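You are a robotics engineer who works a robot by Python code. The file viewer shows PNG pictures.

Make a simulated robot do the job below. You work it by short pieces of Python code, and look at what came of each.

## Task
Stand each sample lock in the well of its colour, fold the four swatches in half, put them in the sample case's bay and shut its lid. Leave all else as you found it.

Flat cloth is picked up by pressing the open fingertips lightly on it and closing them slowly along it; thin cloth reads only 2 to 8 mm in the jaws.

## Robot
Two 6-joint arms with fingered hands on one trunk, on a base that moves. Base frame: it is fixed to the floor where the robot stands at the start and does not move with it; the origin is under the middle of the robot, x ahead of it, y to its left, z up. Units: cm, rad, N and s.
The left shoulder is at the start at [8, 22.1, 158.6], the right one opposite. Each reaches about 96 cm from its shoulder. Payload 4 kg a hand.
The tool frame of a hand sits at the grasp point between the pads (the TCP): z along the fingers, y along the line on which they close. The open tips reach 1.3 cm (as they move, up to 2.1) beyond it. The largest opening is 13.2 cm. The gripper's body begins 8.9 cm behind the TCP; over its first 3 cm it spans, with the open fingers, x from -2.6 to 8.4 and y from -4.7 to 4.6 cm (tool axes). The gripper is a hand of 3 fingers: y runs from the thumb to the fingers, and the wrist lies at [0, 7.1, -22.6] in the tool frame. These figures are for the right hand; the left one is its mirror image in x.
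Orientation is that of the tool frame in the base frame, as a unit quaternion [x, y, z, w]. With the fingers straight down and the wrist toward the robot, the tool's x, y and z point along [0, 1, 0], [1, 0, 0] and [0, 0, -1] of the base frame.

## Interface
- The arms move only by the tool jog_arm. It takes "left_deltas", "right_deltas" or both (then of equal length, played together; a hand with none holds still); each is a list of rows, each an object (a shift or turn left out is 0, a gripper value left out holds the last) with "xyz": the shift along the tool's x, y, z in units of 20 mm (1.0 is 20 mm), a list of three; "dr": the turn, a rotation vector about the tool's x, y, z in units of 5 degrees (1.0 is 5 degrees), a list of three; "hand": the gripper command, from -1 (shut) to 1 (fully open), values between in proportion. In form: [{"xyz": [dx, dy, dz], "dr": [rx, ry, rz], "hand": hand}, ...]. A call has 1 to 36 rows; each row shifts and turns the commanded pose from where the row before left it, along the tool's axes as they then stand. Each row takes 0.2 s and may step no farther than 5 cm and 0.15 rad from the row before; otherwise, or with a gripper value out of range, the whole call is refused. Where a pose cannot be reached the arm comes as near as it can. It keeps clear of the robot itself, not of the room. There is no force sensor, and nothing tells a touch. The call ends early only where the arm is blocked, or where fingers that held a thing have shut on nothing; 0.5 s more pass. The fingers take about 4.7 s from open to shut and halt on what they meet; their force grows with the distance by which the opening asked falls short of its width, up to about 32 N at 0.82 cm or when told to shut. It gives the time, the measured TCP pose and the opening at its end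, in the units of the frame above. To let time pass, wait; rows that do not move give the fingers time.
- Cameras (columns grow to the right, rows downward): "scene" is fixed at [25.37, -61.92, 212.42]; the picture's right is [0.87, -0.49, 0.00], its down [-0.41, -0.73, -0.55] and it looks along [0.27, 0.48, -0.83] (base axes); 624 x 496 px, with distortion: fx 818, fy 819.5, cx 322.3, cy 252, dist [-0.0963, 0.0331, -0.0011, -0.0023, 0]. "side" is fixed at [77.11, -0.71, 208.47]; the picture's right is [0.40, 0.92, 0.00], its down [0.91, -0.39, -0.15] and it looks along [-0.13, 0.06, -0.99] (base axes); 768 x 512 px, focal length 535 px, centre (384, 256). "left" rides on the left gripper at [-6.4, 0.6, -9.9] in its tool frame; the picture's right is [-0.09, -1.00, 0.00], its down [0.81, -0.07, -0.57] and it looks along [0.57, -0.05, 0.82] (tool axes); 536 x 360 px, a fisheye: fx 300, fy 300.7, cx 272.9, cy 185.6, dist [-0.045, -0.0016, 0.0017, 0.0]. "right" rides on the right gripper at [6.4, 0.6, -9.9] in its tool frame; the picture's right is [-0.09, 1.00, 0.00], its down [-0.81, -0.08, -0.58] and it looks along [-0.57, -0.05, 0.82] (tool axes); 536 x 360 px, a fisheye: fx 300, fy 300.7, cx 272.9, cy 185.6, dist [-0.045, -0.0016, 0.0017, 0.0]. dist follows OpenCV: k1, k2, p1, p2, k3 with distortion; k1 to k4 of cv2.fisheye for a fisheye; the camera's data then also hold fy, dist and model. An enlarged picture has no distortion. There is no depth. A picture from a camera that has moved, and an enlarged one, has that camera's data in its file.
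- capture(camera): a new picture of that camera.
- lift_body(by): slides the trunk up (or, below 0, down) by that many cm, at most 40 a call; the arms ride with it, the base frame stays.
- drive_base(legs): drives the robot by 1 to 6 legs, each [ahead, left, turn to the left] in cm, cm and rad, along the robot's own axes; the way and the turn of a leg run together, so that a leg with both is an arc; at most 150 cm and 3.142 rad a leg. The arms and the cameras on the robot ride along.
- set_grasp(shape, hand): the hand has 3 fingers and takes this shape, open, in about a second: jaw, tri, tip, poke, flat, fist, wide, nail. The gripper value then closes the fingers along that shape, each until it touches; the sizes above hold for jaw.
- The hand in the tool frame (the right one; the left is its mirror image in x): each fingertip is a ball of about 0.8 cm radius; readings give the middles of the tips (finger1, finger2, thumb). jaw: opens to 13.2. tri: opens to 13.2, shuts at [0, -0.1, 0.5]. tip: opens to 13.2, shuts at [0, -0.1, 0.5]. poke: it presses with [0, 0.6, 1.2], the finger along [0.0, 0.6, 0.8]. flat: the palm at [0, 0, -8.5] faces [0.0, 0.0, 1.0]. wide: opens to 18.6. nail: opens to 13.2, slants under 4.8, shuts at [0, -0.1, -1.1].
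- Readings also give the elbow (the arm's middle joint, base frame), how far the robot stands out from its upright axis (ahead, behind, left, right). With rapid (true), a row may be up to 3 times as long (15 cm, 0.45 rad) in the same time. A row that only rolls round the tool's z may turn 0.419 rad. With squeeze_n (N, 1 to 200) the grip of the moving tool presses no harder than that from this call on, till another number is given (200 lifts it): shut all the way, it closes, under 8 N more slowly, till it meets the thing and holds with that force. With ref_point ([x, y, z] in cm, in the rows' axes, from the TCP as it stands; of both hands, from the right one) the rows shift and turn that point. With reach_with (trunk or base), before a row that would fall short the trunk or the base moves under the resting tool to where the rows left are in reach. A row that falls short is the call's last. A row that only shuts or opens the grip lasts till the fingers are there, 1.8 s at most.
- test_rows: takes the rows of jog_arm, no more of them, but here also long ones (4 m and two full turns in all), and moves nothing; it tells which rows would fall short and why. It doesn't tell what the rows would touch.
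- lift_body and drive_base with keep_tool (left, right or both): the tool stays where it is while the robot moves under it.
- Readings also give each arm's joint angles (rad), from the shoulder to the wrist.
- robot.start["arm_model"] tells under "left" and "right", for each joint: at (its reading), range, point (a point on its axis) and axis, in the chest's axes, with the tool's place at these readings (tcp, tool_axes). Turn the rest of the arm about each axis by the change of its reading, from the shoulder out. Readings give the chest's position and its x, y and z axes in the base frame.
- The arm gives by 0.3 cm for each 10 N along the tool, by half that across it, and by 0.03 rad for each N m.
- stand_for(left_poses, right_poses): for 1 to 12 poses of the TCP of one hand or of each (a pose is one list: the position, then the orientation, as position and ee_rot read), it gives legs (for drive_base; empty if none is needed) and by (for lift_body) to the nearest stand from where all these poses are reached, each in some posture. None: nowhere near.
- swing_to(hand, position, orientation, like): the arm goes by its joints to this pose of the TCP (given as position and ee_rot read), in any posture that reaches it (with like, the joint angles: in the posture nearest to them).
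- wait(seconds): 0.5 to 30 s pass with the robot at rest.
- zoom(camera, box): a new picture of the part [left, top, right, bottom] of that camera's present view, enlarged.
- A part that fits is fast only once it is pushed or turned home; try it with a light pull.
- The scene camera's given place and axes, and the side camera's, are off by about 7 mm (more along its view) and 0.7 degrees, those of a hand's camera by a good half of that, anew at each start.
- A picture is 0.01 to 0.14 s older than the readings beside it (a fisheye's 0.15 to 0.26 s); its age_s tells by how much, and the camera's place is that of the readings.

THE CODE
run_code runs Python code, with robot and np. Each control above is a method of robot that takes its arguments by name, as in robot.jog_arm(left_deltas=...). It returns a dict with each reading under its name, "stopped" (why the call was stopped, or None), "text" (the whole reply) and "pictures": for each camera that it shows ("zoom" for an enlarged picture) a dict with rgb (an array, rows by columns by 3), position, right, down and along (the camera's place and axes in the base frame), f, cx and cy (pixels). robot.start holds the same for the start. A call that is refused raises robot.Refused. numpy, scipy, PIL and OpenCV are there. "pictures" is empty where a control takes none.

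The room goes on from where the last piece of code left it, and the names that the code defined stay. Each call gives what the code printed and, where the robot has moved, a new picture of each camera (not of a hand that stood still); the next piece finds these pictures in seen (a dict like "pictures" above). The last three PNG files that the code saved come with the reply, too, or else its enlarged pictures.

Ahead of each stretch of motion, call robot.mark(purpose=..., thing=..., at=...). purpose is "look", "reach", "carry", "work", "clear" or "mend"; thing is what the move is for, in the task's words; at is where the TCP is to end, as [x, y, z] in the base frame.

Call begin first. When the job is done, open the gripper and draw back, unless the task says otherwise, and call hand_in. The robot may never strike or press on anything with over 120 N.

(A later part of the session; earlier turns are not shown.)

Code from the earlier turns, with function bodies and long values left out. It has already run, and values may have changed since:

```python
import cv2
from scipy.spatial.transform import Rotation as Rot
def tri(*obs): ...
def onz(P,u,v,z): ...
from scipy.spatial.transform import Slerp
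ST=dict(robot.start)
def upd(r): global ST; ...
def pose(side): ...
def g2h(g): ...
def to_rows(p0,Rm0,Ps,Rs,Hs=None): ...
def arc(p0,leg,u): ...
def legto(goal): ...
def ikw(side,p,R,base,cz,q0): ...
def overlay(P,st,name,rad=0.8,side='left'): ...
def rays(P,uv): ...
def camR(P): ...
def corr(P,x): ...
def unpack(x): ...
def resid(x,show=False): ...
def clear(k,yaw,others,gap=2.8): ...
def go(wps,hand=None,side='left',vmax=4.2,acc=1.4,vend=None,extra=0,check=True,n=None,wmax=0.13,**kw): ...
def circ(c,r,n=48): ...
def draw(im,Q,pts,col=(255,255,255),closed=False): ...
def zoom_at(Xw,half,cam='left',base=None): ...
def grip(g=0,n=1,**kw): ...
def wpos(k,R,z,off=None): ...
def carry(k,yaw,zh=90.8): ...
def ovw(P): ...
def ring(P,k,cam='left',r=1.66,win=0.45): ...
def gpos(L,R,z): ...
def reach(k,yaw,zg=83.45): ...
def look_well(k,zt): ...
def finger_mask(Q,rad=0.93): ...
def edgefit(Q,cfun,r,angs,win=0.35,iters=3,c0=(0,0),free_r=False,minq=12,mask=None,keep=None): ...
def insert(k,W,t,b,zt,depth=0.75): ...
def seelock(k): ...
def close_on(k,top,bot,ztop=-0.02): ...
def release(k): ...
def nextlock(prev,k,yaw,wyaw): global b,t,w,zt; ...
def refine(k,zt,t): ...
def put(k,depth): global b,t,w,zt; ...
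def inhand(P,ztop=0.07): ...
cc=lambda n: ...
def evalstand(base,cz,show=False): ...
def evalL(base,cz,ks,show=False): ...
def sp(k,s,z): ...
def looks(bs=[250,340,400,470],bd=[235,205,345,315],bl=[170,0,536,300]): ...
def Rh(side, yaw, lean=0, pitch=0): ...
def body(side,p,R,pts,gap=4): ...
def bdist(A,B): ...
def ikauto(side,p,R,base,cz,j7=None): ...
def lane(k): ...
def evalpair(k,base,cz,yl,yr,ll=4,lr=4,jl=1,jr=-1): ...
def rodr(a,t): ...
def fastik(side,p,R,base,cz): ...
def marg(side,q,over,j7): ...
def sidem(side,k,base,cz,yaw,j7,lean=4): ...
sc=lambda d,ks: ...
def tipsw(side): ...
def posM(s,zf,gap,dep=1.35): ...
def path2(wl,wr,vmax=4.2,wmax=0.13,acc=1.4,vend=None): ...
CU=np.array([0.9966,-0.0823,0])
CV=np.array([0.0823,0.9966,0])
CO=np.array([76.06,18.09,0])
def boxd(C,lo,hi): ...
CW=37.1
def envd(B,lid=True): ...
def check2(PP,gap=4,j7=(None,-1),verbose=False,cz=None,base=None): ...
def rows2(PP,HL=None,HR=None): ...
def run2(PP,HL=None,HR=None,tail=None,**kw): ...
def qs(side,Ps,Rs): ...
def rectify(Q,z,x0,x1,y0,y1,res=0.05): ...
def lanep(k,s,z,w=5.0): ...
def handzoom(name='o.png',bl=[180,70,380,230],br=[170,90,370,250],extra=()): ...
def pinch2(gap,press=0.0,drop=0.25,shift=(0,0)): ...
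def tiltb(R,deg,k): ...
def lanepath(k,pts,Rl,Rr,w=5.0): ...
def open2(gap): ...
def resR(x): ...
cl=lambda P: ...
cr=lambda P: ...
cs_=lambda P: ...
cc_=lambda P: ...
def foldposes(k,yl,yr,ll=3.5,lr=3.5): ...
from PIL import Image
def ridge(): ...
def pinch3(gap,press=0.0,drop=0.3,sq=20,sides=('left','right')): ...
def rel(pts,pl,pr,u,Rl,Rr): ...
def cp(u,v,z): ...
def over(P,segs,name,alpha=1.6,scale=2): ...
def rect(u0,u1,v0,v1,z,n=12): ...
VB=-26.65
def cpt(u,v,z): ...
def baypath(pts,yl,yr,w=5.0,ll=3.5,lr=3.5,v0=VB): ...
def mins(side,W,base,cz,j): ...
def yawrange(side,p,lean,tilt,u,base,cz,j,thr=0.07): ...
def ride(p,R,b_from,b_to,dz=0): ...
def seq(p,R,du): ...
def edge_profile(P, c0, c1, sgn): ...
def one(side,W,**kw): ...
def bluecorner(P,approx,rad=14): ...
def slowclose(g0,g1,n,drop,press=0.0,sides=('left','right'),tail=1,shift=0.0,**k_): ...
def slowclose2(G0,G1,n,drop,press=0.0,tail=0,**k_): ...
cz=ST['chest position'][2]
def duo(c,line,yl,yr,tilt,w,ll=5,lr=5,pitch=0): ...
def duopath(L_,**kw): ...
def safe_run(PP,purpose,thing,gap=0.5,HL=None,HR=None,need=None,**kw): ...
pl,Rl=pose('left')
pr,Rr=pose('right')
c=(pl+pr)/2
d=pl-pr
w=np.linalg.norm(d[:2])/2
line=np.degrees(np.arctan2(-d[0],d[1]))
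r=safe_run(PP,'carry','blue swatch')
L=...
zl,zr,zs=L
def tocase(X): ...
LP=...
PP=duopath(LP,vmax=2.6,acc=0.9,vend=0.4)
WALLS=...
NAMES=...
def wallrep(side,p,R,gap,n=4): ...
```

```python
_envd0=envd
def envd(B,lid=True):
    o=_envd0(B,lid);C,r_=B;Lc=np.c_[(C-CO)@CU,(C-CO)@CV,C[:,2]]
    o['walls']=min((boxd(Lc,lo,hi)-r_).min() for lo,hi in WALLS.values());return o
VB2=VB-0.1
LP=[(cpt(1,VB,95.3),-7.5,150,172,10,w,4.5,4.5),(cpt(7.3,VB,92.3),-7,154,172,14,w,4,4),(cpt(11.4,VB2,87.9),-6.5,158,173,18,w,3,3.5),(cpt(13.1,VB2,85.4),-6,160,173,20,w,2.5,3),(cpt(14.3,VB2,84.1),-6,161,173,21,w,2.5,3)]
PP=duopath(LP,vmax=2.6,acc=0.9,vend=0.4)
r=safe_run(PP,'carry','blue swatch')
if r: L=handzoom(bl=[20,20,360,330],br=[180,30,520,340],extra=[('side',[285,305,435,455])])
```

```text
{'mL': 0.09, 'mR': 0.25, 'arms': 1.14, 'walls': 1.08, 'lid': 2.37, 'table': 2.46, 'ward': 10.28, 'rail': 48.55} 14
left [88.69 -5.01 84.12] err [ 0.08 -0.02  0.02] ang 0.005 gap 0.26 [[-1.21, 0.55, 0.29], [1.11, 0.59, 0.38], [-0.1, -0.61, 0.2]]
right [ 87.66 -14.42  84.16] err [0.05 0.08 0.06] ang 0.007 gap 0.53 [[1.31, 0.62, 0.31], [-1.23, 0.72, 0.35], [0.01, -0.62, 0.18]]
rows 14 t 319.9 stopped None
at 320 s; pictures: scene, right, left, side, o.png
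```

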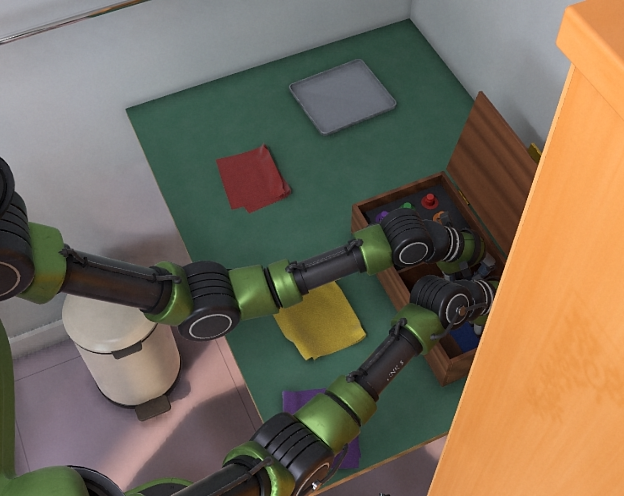

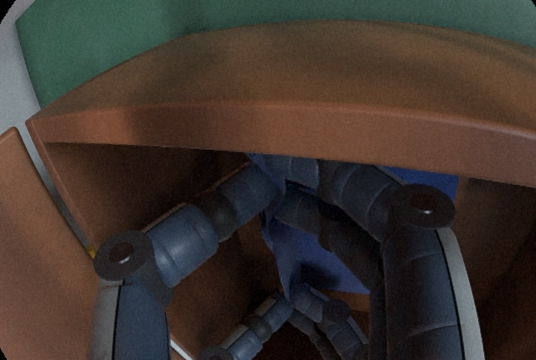

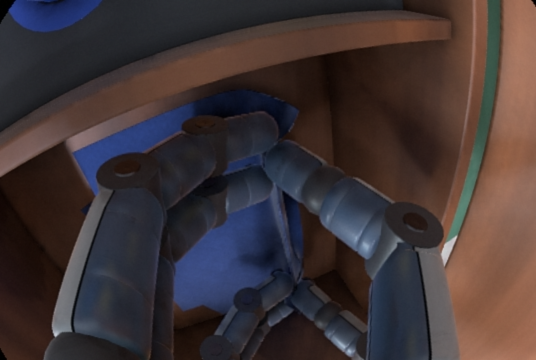

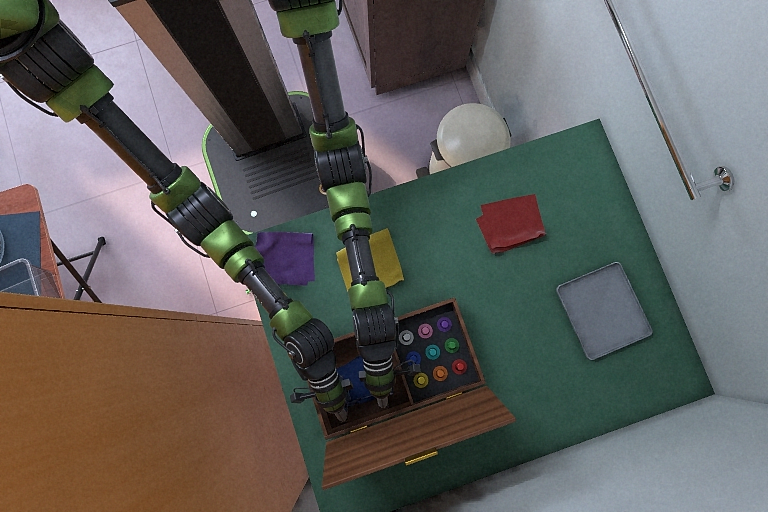

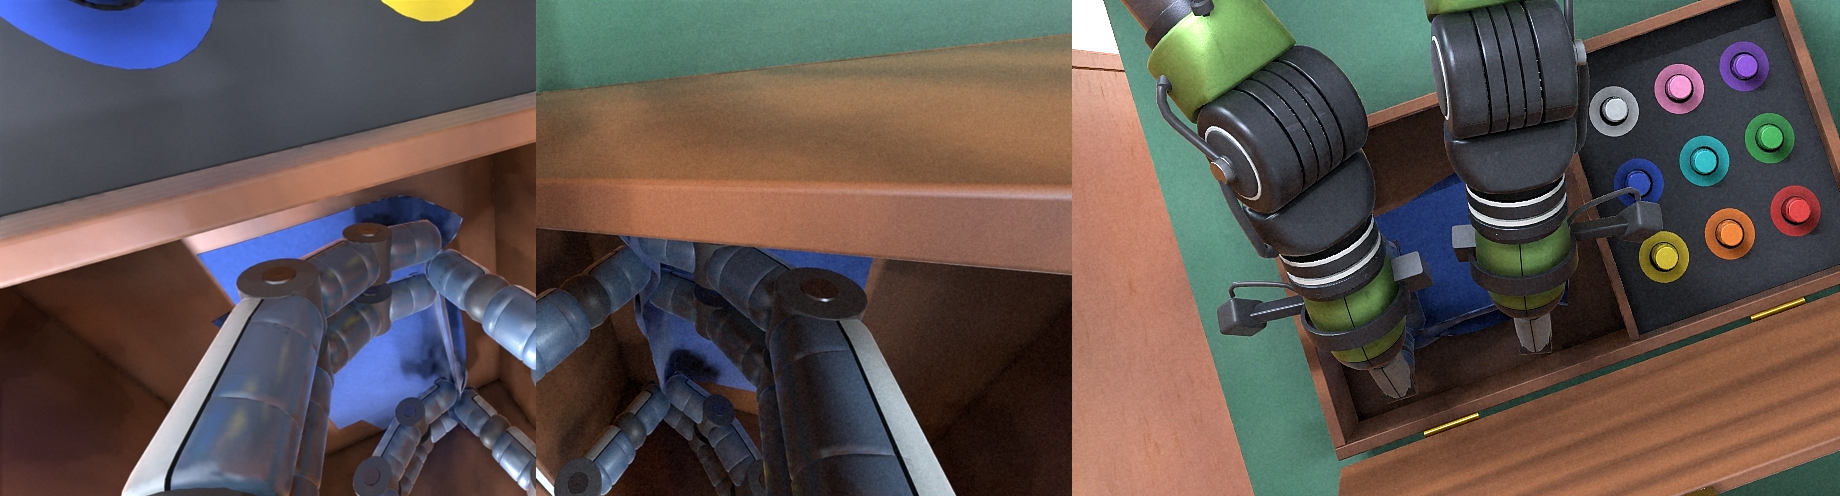

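```python
robot.mark(purpose="clear",thing="blue swatch",at=[88.2,-9.7,84.1])
r=open2(2.5)
LP=[(cpt(13.3,VB2,87.0),-6,160,173,20,w,2.5,3),(cpt(10,VB,92.0),-6,156,173,14,w,4,4),(cpt(1,VB+4,94.0),-5,156,174,7,w,5,4.5),(cpt(-8.5,-18,92.0),-4.5,158,175,2,w,5,4.5),(np.array([65.5,2.6,87.5]),-4.5,161,175,0,4.8,5,4.5)]
PP=duopath(LP,vmax=4,acc=1.2,vend=0.9)
n=len(PP[0][0]);H=[None]*4+[g2h(3.6)]*(n-4)
r=safe_run(PP,'reach','yellow swatch',gap=3,HL=H,HR=H)
if r: L=handzoom(bl=[60,20,400,330],br=[140,30,480,340],extra=[('side',[285,305,435,455])])
```

```text
2.38 2.36 None
{'mL': 0.08, 'mR': 0.27, 'arms': 1.05, 'walls': 0.99, 'lid': 2.22, 'table': 2.7, 'ward': 10.36, 'rail': 44.04} 13
left [65.85  7.44 87.46] err [-0.03  0.05 -0.04] ang 0.005 gap 3.5 [[-1.21, 2.59, 0.55], [1.13, 2.58, 0.6], [-0.04, -2.7, 0.35]]
right [65.15 -2.22 87.53] err [ 0.03 -0.03  0.03] ang 0.002 gap 3.46 [[1.15, 2.62, 0.58], [-1.19, 2.63, 0.6], [0.04, -2.78, 0.38]]
rows 13 t 324.2 stopped None
at 324 s; pictures: scene, right, left, side, o.png
```

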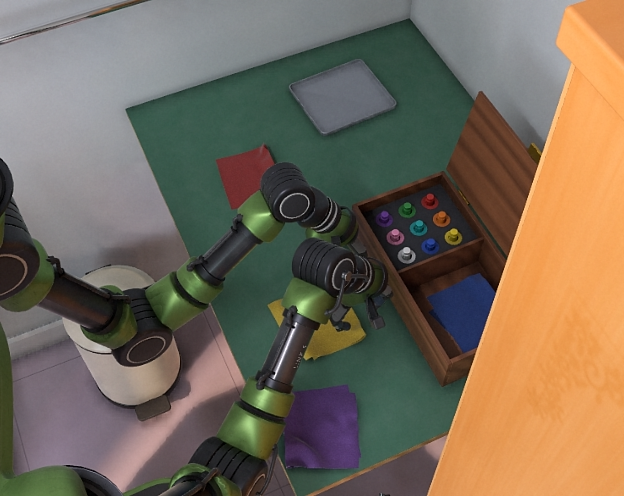

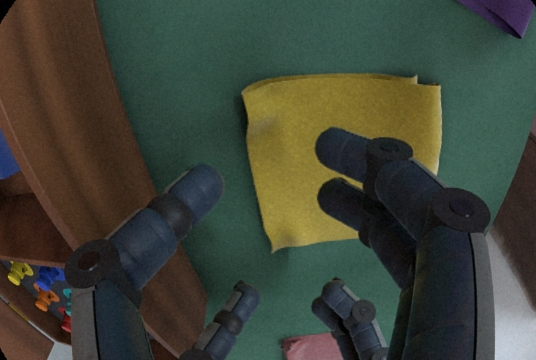

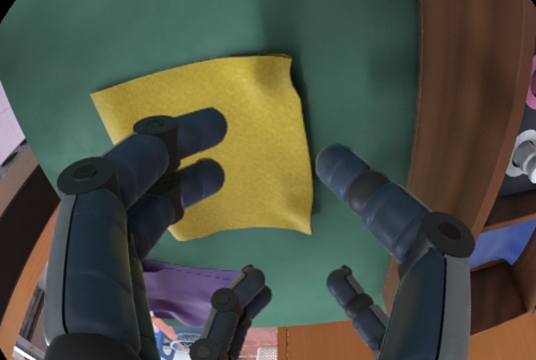

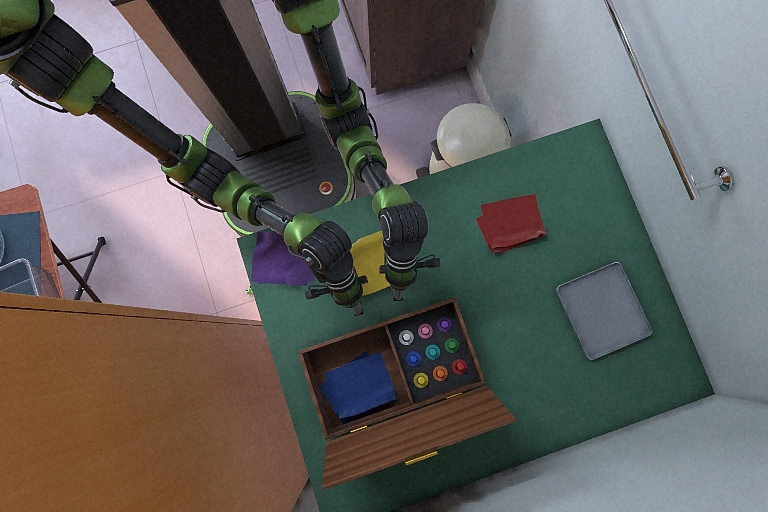

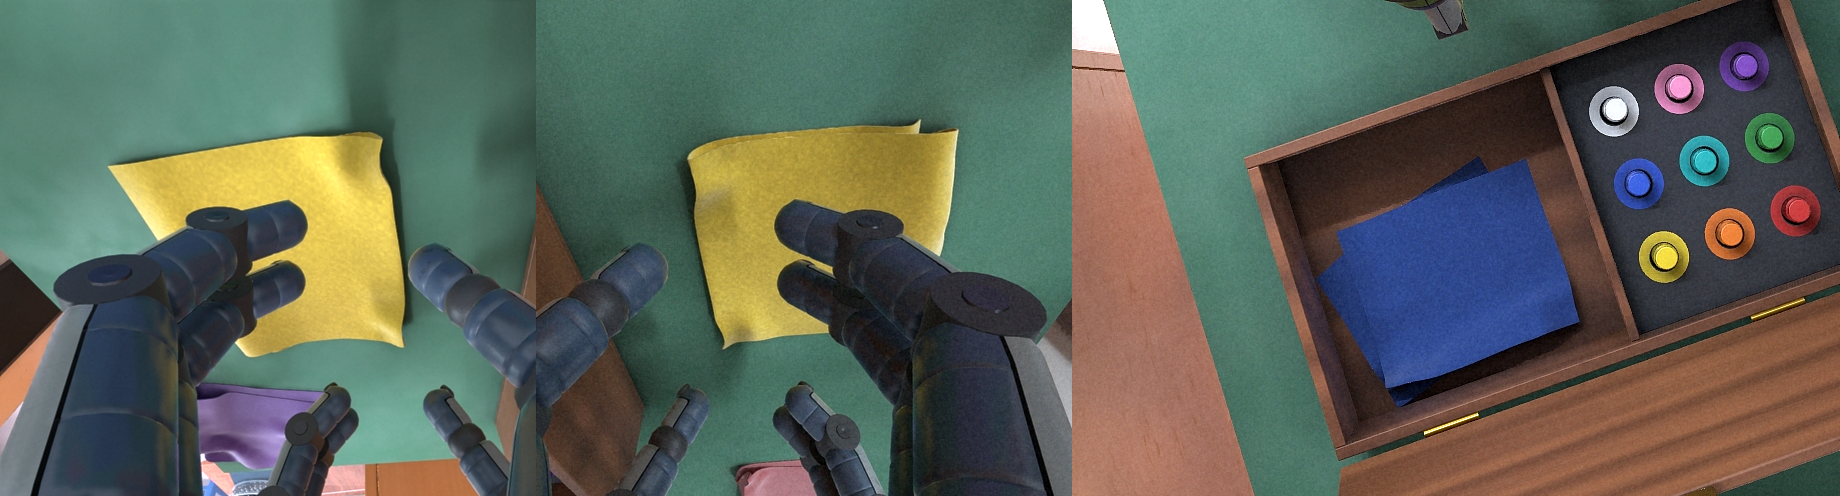

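```python
a_=robot.zoom(camera='side',box=[305,335,415,445])['pictures']['zoom'];b_=robot.zoom(camera='scene',box=[410,255,520,365])['pictures']['zoom']
print(a_['rgb'].shape,b_['rgb'].shape)
Image.fromarray(cv2.convertScaleAbs(a_['rgb'],alpha=2.6)).save('a.png');Image.fromarray(cv2.convertScaleAbs(b_['rgb'],alpha=2.4)).save('b.png')
ZS=cs_(L[2])
for nm,uv in dict(topL=(1526,160),topR=(1338,231),botL=(1480,156),botR=(1318,277)).items(): print(nm,tocase(onz(ZS,uv[0]-1072,uv[1],81.0)))
for nm,uv in dict(crL=(1578,322),crR=(1386,387),crR2=(1400,406)).items(): print(nm,tocase(onz(ZS,uv[0]-1072,uv[1],82.5)))
```

```text
(512, 768, 3) (497, 624, 3)
topL [  6.28 -19.83  81.  ]
topR [  6.72 -33.58  81.  ]
botL [  5.01 -22.75  81.  ]
botR [  9.22 -35.81  81.  ]
crL [ 17.55 -19.9   82.5 ]
crR [ 17.46 -33.46  82.5 ]
crR2 [ 18.93 -32.95  82.5 ]
at 324 s; pictures: a.png, b.png
```

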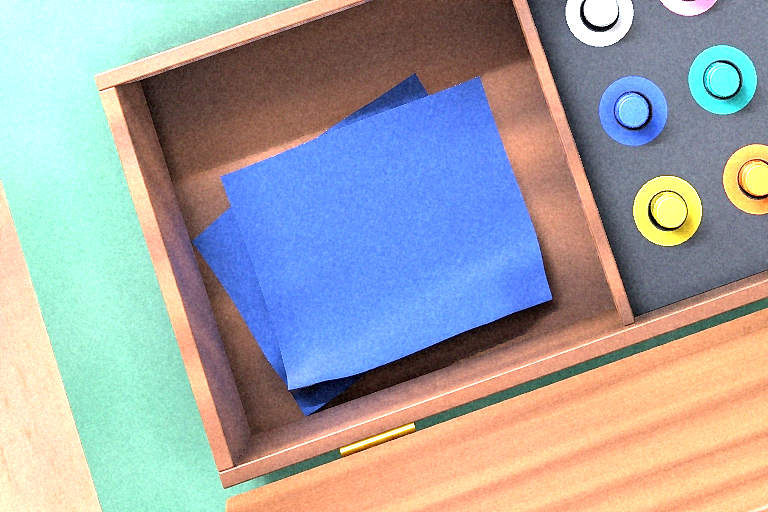

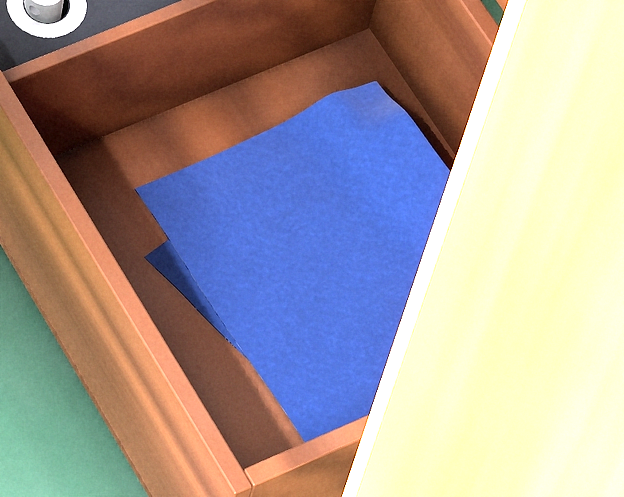

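```python
base=np.array(ST['robot x, y, heading'])
for cz_ in (128,125,122,119):
    o=[]
    for yaw,(uu,vv) in ((166,(11.3,-26.2)),(182,(11.4,-27.5))):
        for t in (0,4):
            R=tiltb(Rh('right',yaw,0,0),t,CU);q,ov,pts=fastik('right',cpt(uu,vv,82.4),R,base,cz_);o.append((yaw,t,round(marg('right',q,ov,-1),2)))
    print(cz_,o,'yellow',yawrange('left',np.array([66,7.5,81.5]),4,0,CU,base,cz_,1),[ (yawrange('left',cpt(u_,VB+4.8,z),4,t,CU,base,cz_,1),yawrange('right',cpt(u_,VB-4.8,z),4,t,CU,base,cz_,-1)) for u_,z,t in ((-5.5,96.3,9),(13,85,20))])
for yaw,(uu,vv) in ((166,(11.3,-26.2)),(182,(11.4,-27.5))):
    print(wallrep('right',cpt(uu,vv,82.4),tiltb(Rh('right',yaw,0,0),2,CU),5.5))
print(tri((cs_(a_),551,300),(cc_(b_),377,82)),tri((cs_(a_),480,76),(cc_(b_),135,189)),tri((cs_(a_),415,74),(cc_(b_),145,258)))
```

```text
128 [(166, 0, np.float64(-0.16)), (166, 4, np.float64(-0.09)), (182, 0, np.float64(-0.08)), (182, 4, np.float64(0.0))] yellow (110, 164) [((110, 150), (116, 186)), ((110, 160), (118, 186))]
125 [(166, 0, np.float64(-0.1)), (166, 4, np.float64(-0.02)), (182, 0, np.float64(-0.02)), (182, 4, np.float64(0.06))] yellow (110, 162) [((110, 150), (120, 186)), ((110, 160), (110, 186))]
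122 [(166, 0, np.float64(-0.05)), (166, 4, np.float64(0.03)), (182, 0, np.float64(0.03)), (182, 4, np.float64(0.12))] yellow (110, 162) [((110, 148), (124, 184)), ((110, 160), (110, 186))]
119 [(166, 0, np.float64(-0.01)), (166, 4, np.float64(0.07)), (182, 0, np.float64(0.08)), (182, 4, np.float64(0.16))] yellow (110, 160) [((114, 146), (130, 184)), ((110, 158), (110, 184))]
[(1.14, 'far', 't_mid'), (2.42, 'far', 't_dist'), (2.94, 'lid', 't_mid'), (2.98, 'far', 't_base')]
[(1.0, 'far', 't_mid'), (2.29, 'far', 't_dist'), (2.65, 'right', 'cam'), (2.82, 'lid', 't_mid')]
(array([92.05, -3.18, 81.51]), [0.0, 0.0]) (array([80.61, -2.13, 80.52]), [0.03, 0.03]) (array([79.19, -5.11, 80.47]), [0.0, 0.0])
at 324 s; pictures: none, as the robot has not moved
```

```python
def tcp_for(side,tipw,R,idx=0):
    t=np.array(ST[side+'_fingertips'][idx]);return tipw-R@t
def safe_one(side,W,purpose,thing,gap=3.5,H=None,need=None,run=True,**kw):
    PP=one(side,W,**kw);ck=check2(PP,gap=gap);print(ck,len(PP[0][0]))
    lim=dict(arms=0.8,mL=0.04,mR=0.04,walls=0.5,lid=0.8,ward=3,rail=3);lim.update(need or {})
    bad={k_:ck[k_] for k_ in lim if ck[k_]<lim[k_]}
    if bad: print('NOT RUN',bad);return None
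    i=0 if side=='left' else 1;Ps,Rs=PP[i]
    rows=to_rows(*pose(side),Ps,Rs,None if H is None else (H if isinstance(H,list) else [g2h(H)]*len(Ps)))
    t=robot.test_rows(**{side+'_deltas':rows})['text']
    if not t.startswith('every row'): print('NOT RUN',t);return None
    if not run: return PP
    robot.mark(purpose=purpose,thing=thing,at=[float(x) for x in Ps[-1]])
    r=upd(robot.jog_arm(**{side+'_deltas':rows}));p,R=pose(side)
    print(side,p,'err',p-Ps[-1],'gap',ST[side+'_finger_gap'],ST[side+'_fingertips'],'t',ST['clock'],r['stopped']);return r
Ra=tiltb(Rh('right',170,2.5,0),14,CU);Rb=tiltb(Rh('right',181,2.5,0),14,CU)
pa=tcp_for('right',cpt(7.9,-31.0,81.45),Ra);pb=tcp_for('right',cpt(9.6,-33.1,81.45),Rb)
print(tocase(pa),tocase(pb),wallrep('right',pa,Ra,3.5),wallrep('right',pb,Rb,3.5))
W=[(cpt(-6.5,-24.5,91.8),tiltb(Rh('right',174,4,0),4,CU)),(cpt(2,-28.5,92.8),tiltb(Rh('right',172,3,0),9,CU)),(pa+[-1.2,0,6.5],Ra),(pa+[0,0,1.5],Ra),(pa,Ra)]
r=safe_one('right',W,'mend','blue swatch',vmax=4,acc=1.2,vend=0.35)
if r: L=handzoom(bl=[60,20,400,330],br=[180,30,520,340],extra=[('side',[285,305,435,455])])
```

```text
[ 10.38 -30.12  82.72] [ 11.87 -31.72  82.66] [(1.74, 'right', 'cam'), (2.39, 'near', 'fb_mid'), (2.43, 'near', 'fb_base'), (2.58, 'near', 'fa_mid')] [(1.26, 'right', 'fb_base'), (1.31, 'right', 'fb_mid'), (1.7, 'right', 'fb_dist'), (2.0, 'far', 't_mid')]
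{'mL': 0.09, 'mR': 0.29, 'arms': 2.64, 'walls': 1.74, 'lid': 4.93, 'table': 0.8, 'ward': 11.59, 'rail': 43.88} 15
right [ 83.96 -12.72  82.72] err [0.03 0.06 0.  ] gap 3.47 [[1.26, 2.63, 0.53], [-1.19, 2.63, 0.6], [0.04, -2.78, 0.38]] t 327.5 None
at 328 s; pictures: scene, right, side, o.png
```

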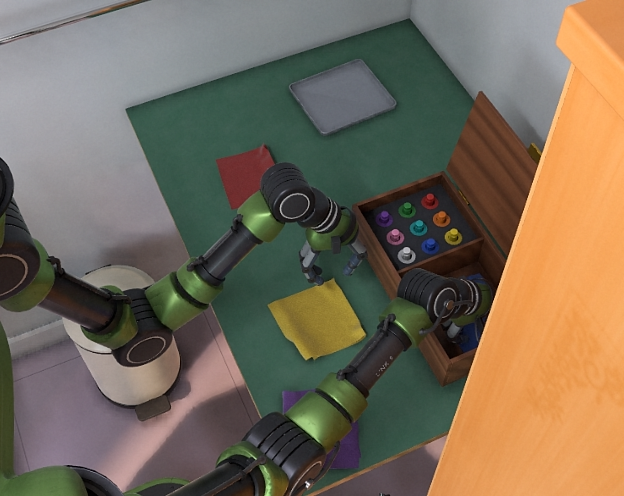

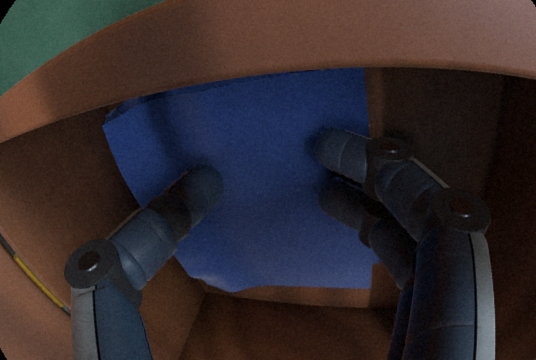

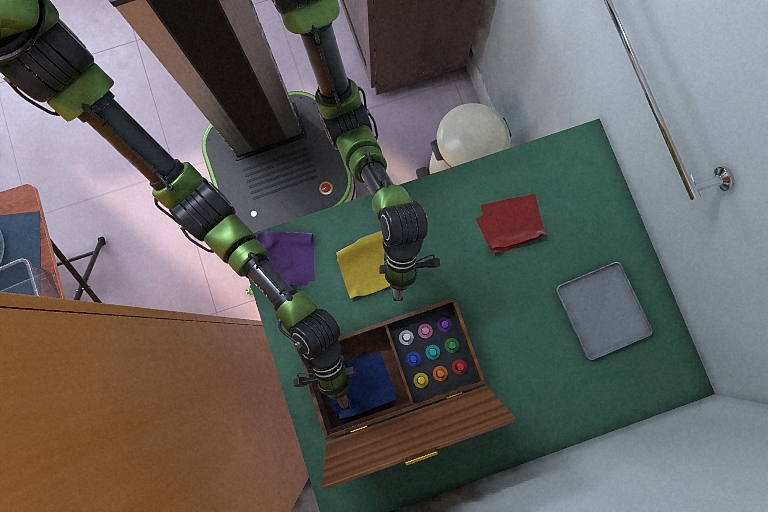

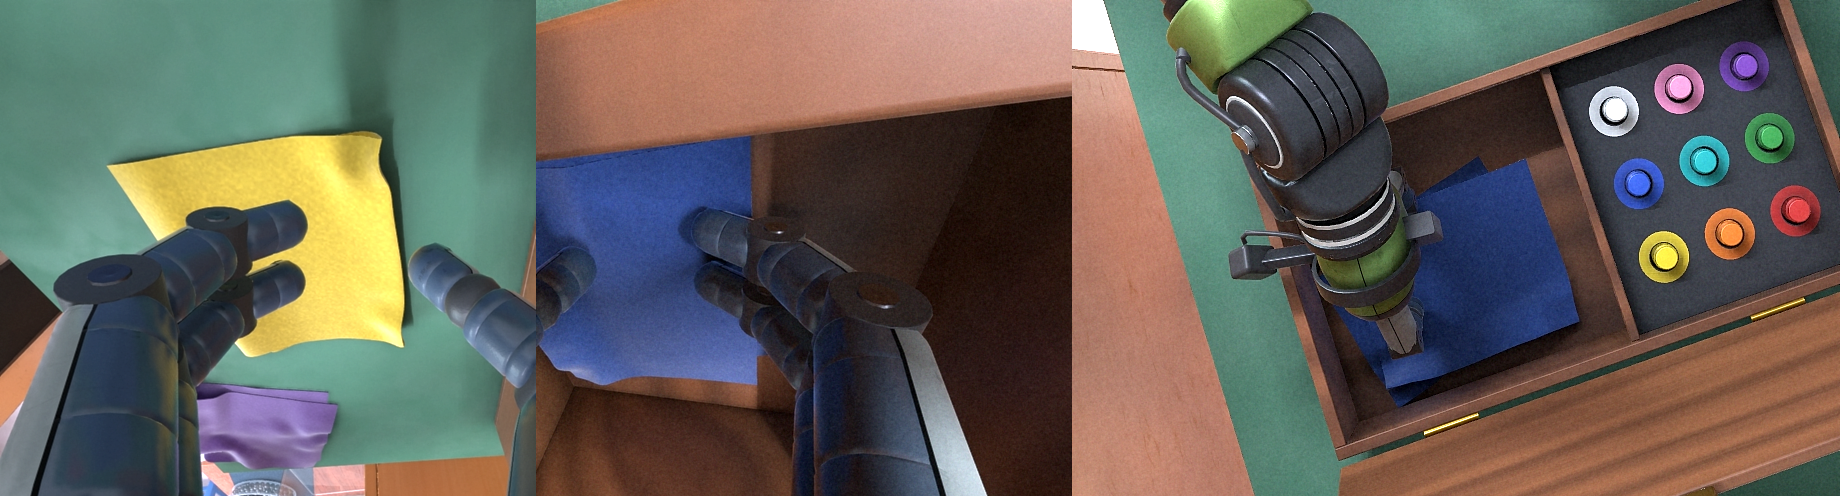

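```python
p0_,R0_=pose('right');sl=Slerp([0,1],Rot.from_matrix([Ra,Rb]))
f=[0,0,0.08,0.25,0.45,0.65,0.83,0.95,1.0]
Rs=[sl(t).as_matrix() for t in f];Ps=[tcp_for('right',cpt(7.9+1.7*t,-31.0-2.1*t,81.2),R_) for t,R_ in zip(f,Rs)]
rows=to_rows(p0_,R0_,Ps,Rs)
robot.mark(purpose="mend",thing="blue swatch",at=[float(x) for x in Ps[-1]])
r=upd(robot.jog_arm(right_deltas=rows));print(pose('right')[0]-Ps[-1],r['stopped'])
L=handzoom(bl=[60,20,400,330],br=[140,30,480,340],extra=[('side',[305,335,415,445])])
```

```text
[-0.05  0.13  0.21] None
at 330 s; pictures: scene, right, side, o.png
```

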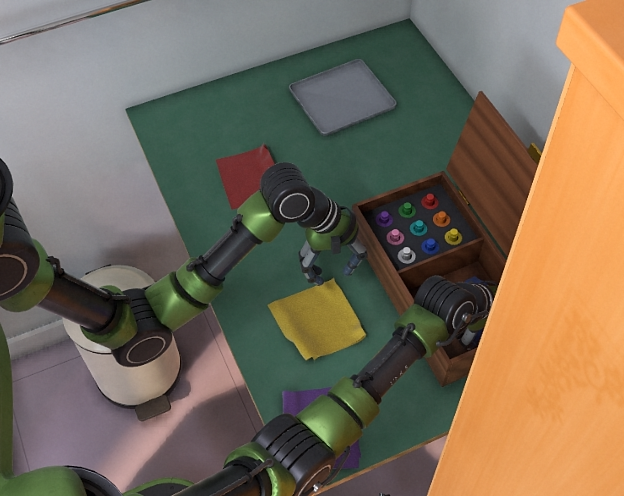

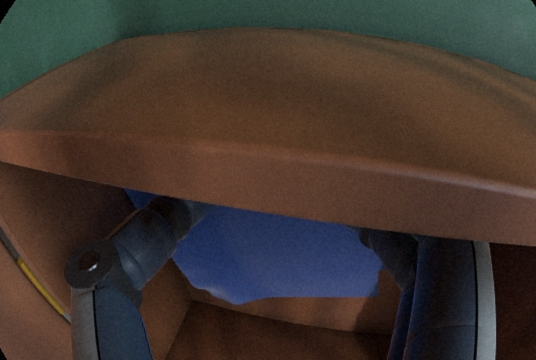

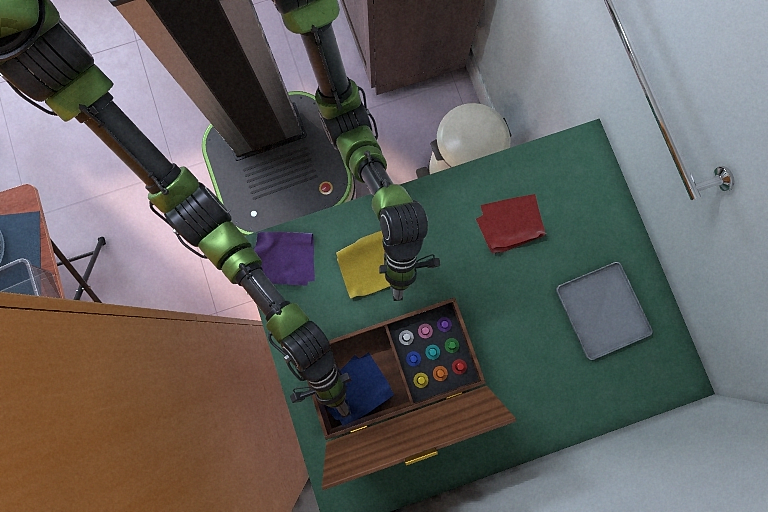

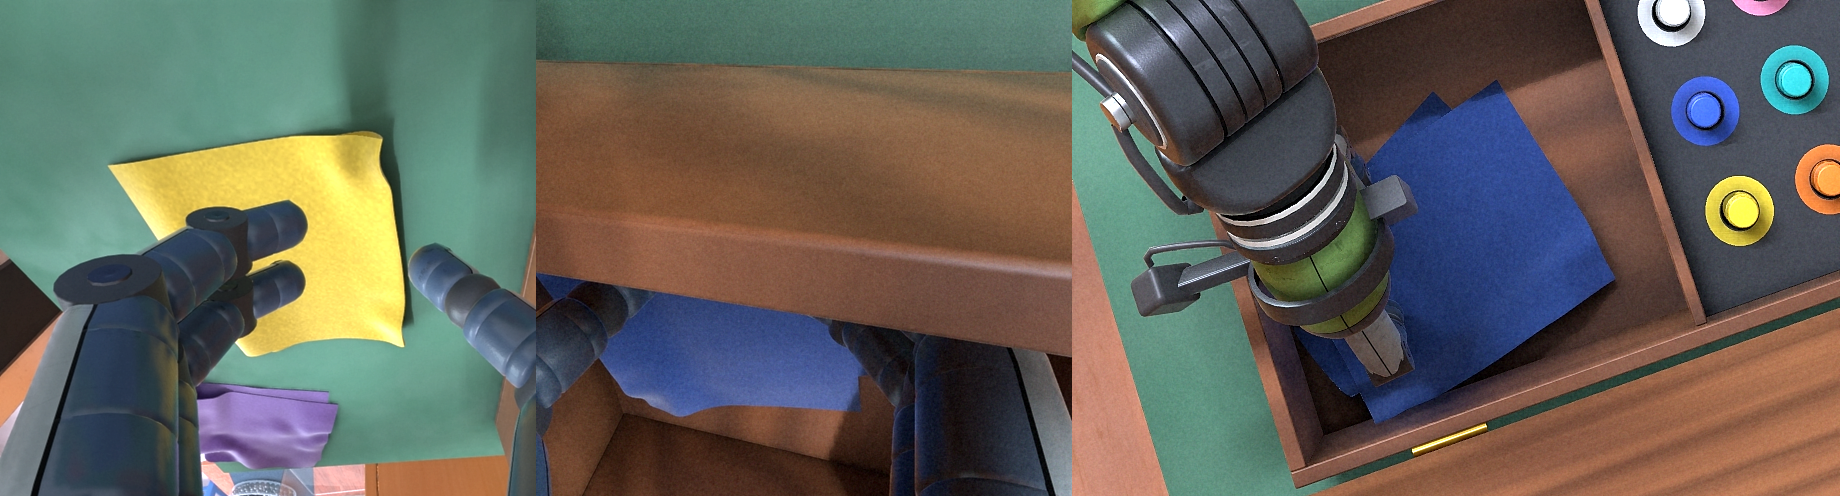

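```python
p0_,R0_=pose('right')
Rc=tiltb(Rh('right',156,2.5,0),9,np.array([np.cos(np.radians(-24)),np.sin(np.radians(-24)),0]))
sl=Slerp([0,1],Rot.from_matrix([Rb,Rc]))
f=[0.04,0.13,0.25,0.38,0.51,0.64,0.76,0.87,0.96,1.0]
Rs=[sl(t).as_matrix() for t in f];Ps=[tcp_for('right',cpt(9.6-3.5*t,-33.1+3.5*t,81.22),R_) for t,R_ in zip(f,Rs)]
print([wallrep('right',p_,R_,3.5,2) for p_,R_ in list(zip(Ps,Rs))[-3:]])
pl,Rl=pose('left');print(check2([([pl]*len(Ps),[Rl]*len(Ps)),(Ps,Rs)],gap=3.5))
# rows go from the commanded pose, 0.2 cm under the measured one
pc=tcp_for('right',cpt(9.6,-33.1,81.2),Rb)
rows=to_rows(pc,Rb,Ps,Rs);print(robot.test_rows(right_deltas=rows)['text'])
```

```text
[[(1.49, 'near', 'fb_mid'), (1.63, 'right', 'cam')], [(1.24, 'near', 'fb_mid'), (1.5, 'near', 'fb_base')], [(1.13, 'near', 'fb_mid'), (1.39, 'near', 'fb_base')]]
{'mL': 0.09, 'mR': 0.17, 'arms': 8.92, 'walls': 1.13, 'lid': 3.57, 'table': 0.52, 'ward': 9.87, 'rail': 43.97}
every row is in reach
right fingertips at the last pose, as now bent (base frame): [[79.8, -11.9, 81.2], [80.7, -9.7, 81.3], [85.0, -12.9, 82.2]]
at 330 s; pictures: scene, side
```

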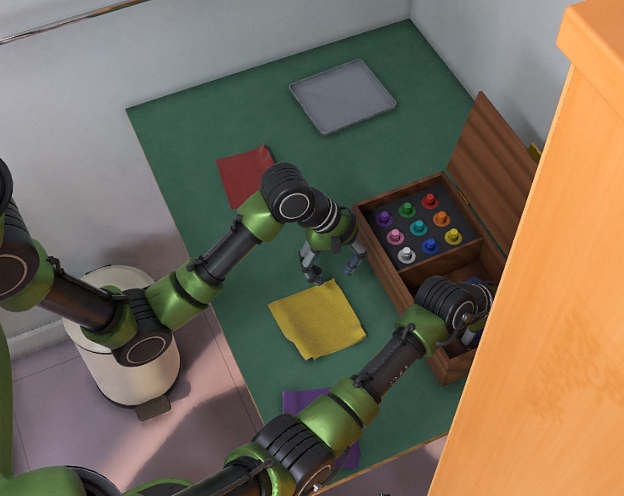

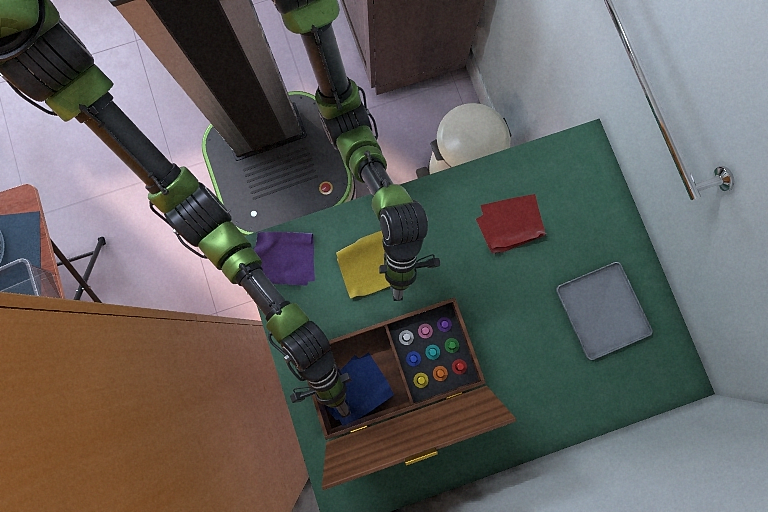

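```python
Ps2=Ps+[Ps[-1]+[0,0,z] for z in (0.6,1.8,3.0,3.6)];Rs2=Rs+[Rs[-1]]*4
robot.mark(purpose="mend",thing="blue swatch",at=[float(x) for x in Ps2[-1]])
r=upd(robot.jog_arm(right_deltas=to_rows(pc,Rb,Ps2,Rs2)));print(pose('right')[0]-Ps2[-1],r['stopped'])
L=handzoom(bl=[60,20,400,330],br=[100,20,440,340],extra=[('side',[305,335,415,445])])
```

```text
[ 0.01 -0.01 -0.07] None
at 333 s; pictures: scene, right, side, o.png
```

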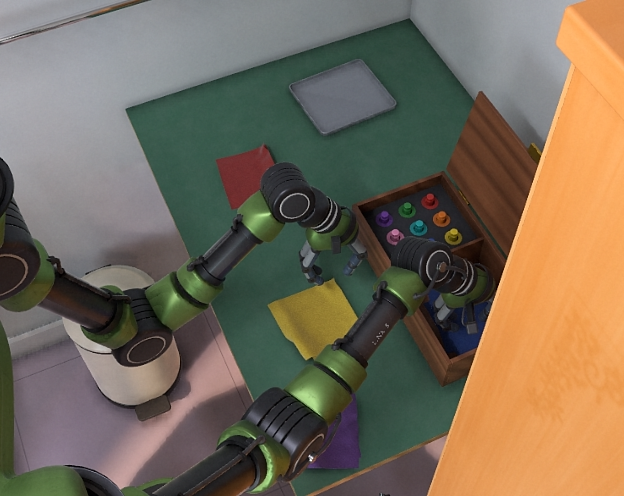

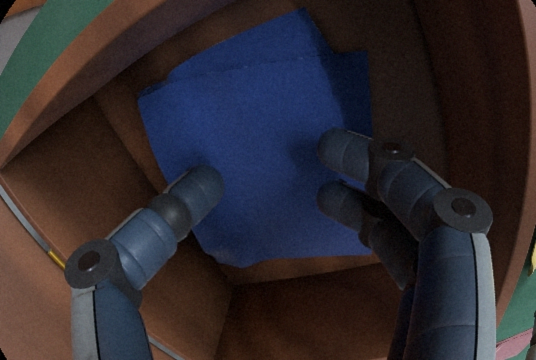

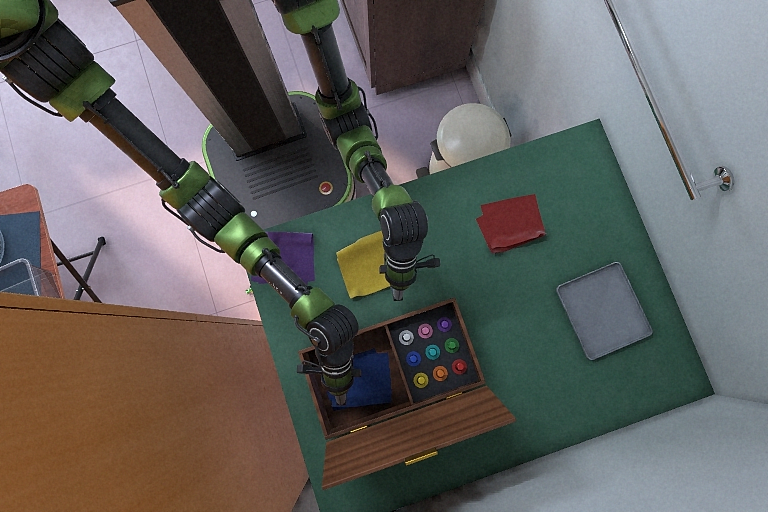

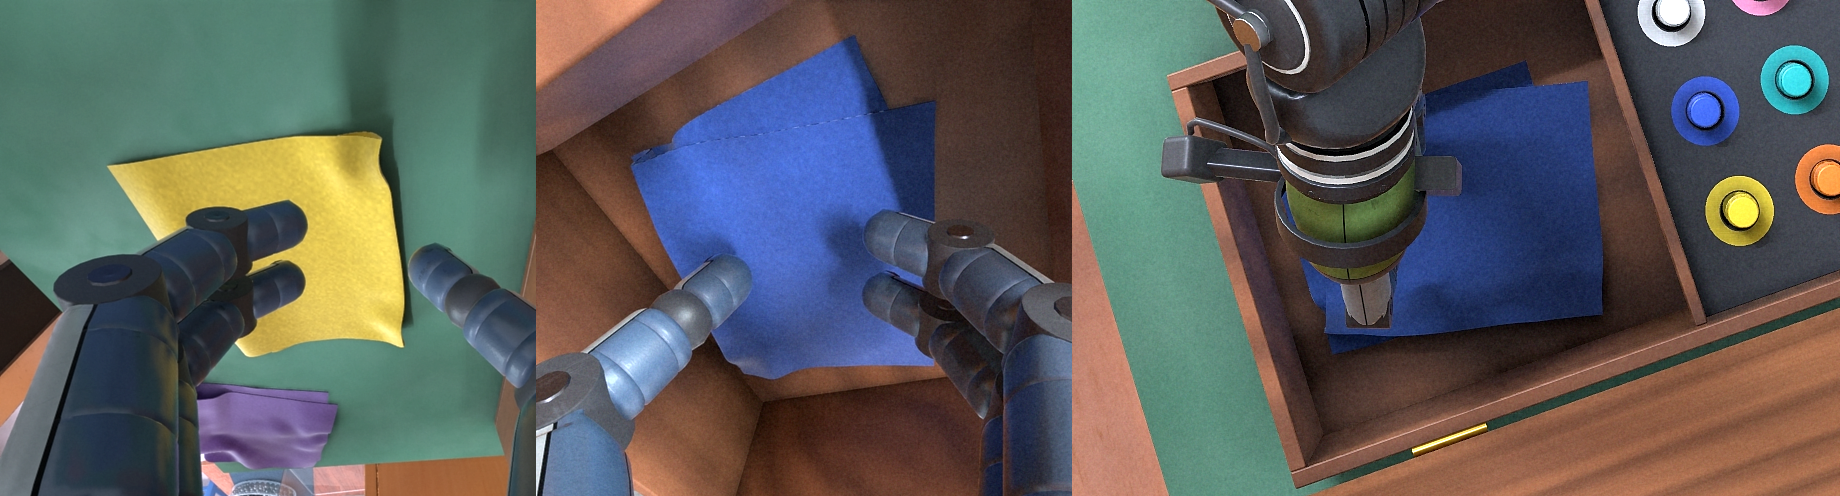

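```python
ZR=cr(L[1]);ZS=cs_(L[2])
B_={'botR':onz(ZR,853-536,35,80.5),'topR':onz(ZR,935-536,100,80.55),'topL':onz(ZS,1588-1072,81,80.55),'botL':onz(ZS,1526-1072,62,80.5),'crL':onz(ZS,1602-1072,315,81.5),'crR':tri((ZR,632-536,161),(ZS,1326-1072,333))[0],'fin2R':onz(ZS,1333-1072,352,80.8)}
BC={k_:tocase(v_) for k_,v_ in B_.items()}
for k_,v_ in BC.items(): print(k_,v_)
def rigid(A,B):
    A=np.array(A)[:,:2];B=np.array(B)[:,:2];th=np.arctan2(*(B[1]-B[0])[::-1])-np.arctan2(*(A[1]-A[0])[::-1])
    Z=np.array([[np.cos(th),-np.sin(th)],[np.sin(th),np.cos(th)]]);t=B.mean(0)-Z@A.mean(0);return th,Z,t,np.linalg.solve(np.eye(2)-Z,t)
th,Z,t_,Pc=rigid([BC['topL'],BC['topR']],[BC['botL'],BC['botR']]);print(np.degrees(th),Pc)
eb=(BC['botR']-BC['botL'])[:2];eb/=np.linalg.norm(eb);nb=np.array([-eb[1],eb[0]])
pin=BC['botL'][:2]+1.1*eb+0.55*nb
et=(BC['topR']-BC['topL'])[:2];et/=np.linalg.norm(et);nt=np.array([-et[1],et[0]]);print('pin',pin,'to top edge',(pin-BC['topL'][:2])@nt)
for T in ([10,-27],[10,-29],[11,-28],[11,-30],[12,-29],[9,-29],[12,-27]):
    T=np.array(T,float);d=Z@T+t_-T;e=T-pin;print(T,'need',d,'dir',np.degrees(np.arctan2(d[1],d[0])),'line',np.degrees(np.arctan2(e[1],e[0])),np.linalg.norm(e))
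```

```text
botR [  5.72 -34.69  80.5 ]
topR [  3.77 -31.77  80.55]
topL [  6.99 -18.11  80.55]
botL [  5.09 -20.8   80.5 ]
crL [ 18.05 -21.11  81.5 ]
crR [ 14.42 -34.36  82.63]
fin2R [ 15.56 -34.43  80.8 ]
15.860845226471957 [ 15.46 -26.25]
pin [  5.69 -21.87] to top edge -0.40243814440334086
[ 10. -27.] need [ 0.41 -1.46] dir -74.27743780466757 line -49.93802419224906 6.697666147769138
[ 10. -29.] need [ 0.96 -1.39] dir -55.36215859970334 line -58.82921806898695 8.32844116473563
[ 11. -28.] need [ 0.65 -1.15] dir -60.67869988738135 line -49.077709370427534 8.107544647469307
[ 11. -30.] need [ 1.19 -1.08] dir -42.036227049896496 line -56.833653048803036 9.707547610915874
[ 12. -29.] need [ 0.88 -0.84] dir -43.62412968947878 line -48.47237603248318 9.51870939752043
[  9. -29.] need [ 1.   -1.66] dir -59.03267563666277 line -65.08067553299755 7.857574947429557
[ 12. -27.] need [ 0.34 -0.92] dir -69.88467624520676 line -39.08612937145708 8.130290781205398
at 333 s; pictures: none, as the robot has not moved
```

```python
pinw=cpt(5.68,-21.8,81.35);Tw=cpt(10.1,-28.8,81.45)
def two_point(side,idx,pinw,Tw,lean):
    # finger idx on pinw, thumb on Tw; lean about the line between them
    D=np.linalg.norm(pinw-Tw);xs={'left':(-1.19,1.19),'right':(1.19,-1.19)}[side][idx]
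    ys=np.sqrt(D*D-xs*xs);gap=ys-1.7;f_=np.array([xs,ys/2-0.06,0.52]);t_=np.array([0,-ys/2-0.06,0.40])
    e=(f_-t_)/np.linalg.norm(f_-t_);z=np.array([0,0,1.]);z-=e*(z@e);z/=np.linalg.norm(z);A=np.c_[e,z,np.cross(e,z)]
    E=(pinw-Tw)/D;Zw=np.array([0,0,-1.]);Zw-=E*(Zw@E);Zw/=np.linalg.norm(Zw);Bm=np.c_[E,Zw,np.cross(E,Zw)]
    R=Rot.from_rotvec(E*np.radians(lean)).as_matrix()@Bm@A.T
    return pinw-R@f_,R,gap
for ln in (-12,12):
    p_,R_,g_=two_point('left',1,pinw,Tw,ln);print(ln,tocase(p_),g_,'wrist',p_+R_@[0,7.1,-22.6],'other finger',tocase(p_+R_@[-1.19,4.1,0.52]),marg('left',*fastik('left',p_,R_,base,cz)[:2],1),wallrep('left',p_,R_,g_,3))
```

```text
-12 [  8.32 -25.06  81.97] 6.4932448806037835 wrist [ 75.76  -3.11 104.31] other finger [  7.78 -20.8   81.84] 0.3496356857438381 [(1.78, 'div', 'fa_mid'), (1.93, 'div', 'fa_dist'), (2.08, 'near', 'fb_mid')]
12 [  8.48 -24.96  81.73] 6.4932448806037835 wrist [ 84.31   1.33 103.63] other finger [  7.79 -20.81  80.86] -0.14208099982187813 [(0.67, 'div', 'fa_mid'), (1.22, 'far', 'cam'), (1.54, 'div', 'fa_dist')]
at 333 s; pictures: none, as the robot has not moved
```

```python
pT,RT,gT=two_point('left',1,pinw,Tw,-12)
pl,Rl=pose('left');pr,Rr=pose('right')
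sl=Slerp([0,1],Rot.from_matrix([Rl,RT]));Rpark=Rh('right',172,5,0);sr=Slerp([0,1],Rot.from_matrix([Rr,Rpark]))
wl=[(pl+[0.3,0,2.5],sl(0.03).as_matrix()),(cpt(-7,-13,93),sl(0.3).as_matrix()),(cpt(1,-20,93.5),sl(0.65).as_matrix()),(pT+[-0.8,0.3,8.5],sl(0.97).as_matrix()),(pT+[0,0,4],RT),(pT+[0,0,1.2],RT)]
wr=[(cpt(6.5,-30,92.5),sr(0.3).as_matrix()),(cpt(-2,-35,94),sr(0.8).as_matrix()),(np.array([64.0,-19.5,93]),Rpark),(np.array([62.0,-20.5,92]),Rpark),(np.array([61.5,-20.5,91.5]),Rpark),(np.array([61.5,-20.5,91.5]),Rpark)]
PP=path2(wl,wr,vmax=4,acc=1.2,vend=0.5)
r=safe_run(PP,'mend','blue swatch',gap=5,HL=gT,HR=3.5)
if r: L=handzoom(bl=[120,30,440,330],br=[100,20,440,340],extra=[('side',[305,335,415,445])])
```

```text
{'mL': 0.09, 'mR': 0.22, 'arms': 10.04, 'walls': 1.12, 'lid': 6.44, 'table': 1.79, 'ward': 7.03, 'rail': 43.97} 17
left [82.22 -7.57 83.13] err [-0.07  0.   -0.04] ang 0.010 gap 6.47 [[-1.18, 4.0, 0.43], [1.2, 3.96, 0.58], [-0.02, -4.09, 0.42]]
right [ 61.48 -20.53  91.49] err [-0.02 -0.03 -0.01] ang 0.011 gap 3.44 [[1.19, 2.48, 0.57], [-1.17, 2.62, 0.48], [0.02, -2.61, 0.38]]
rows 17 t 337.4 stopped None
at 337 s; pictures: scene, right, left, side, o.png
```

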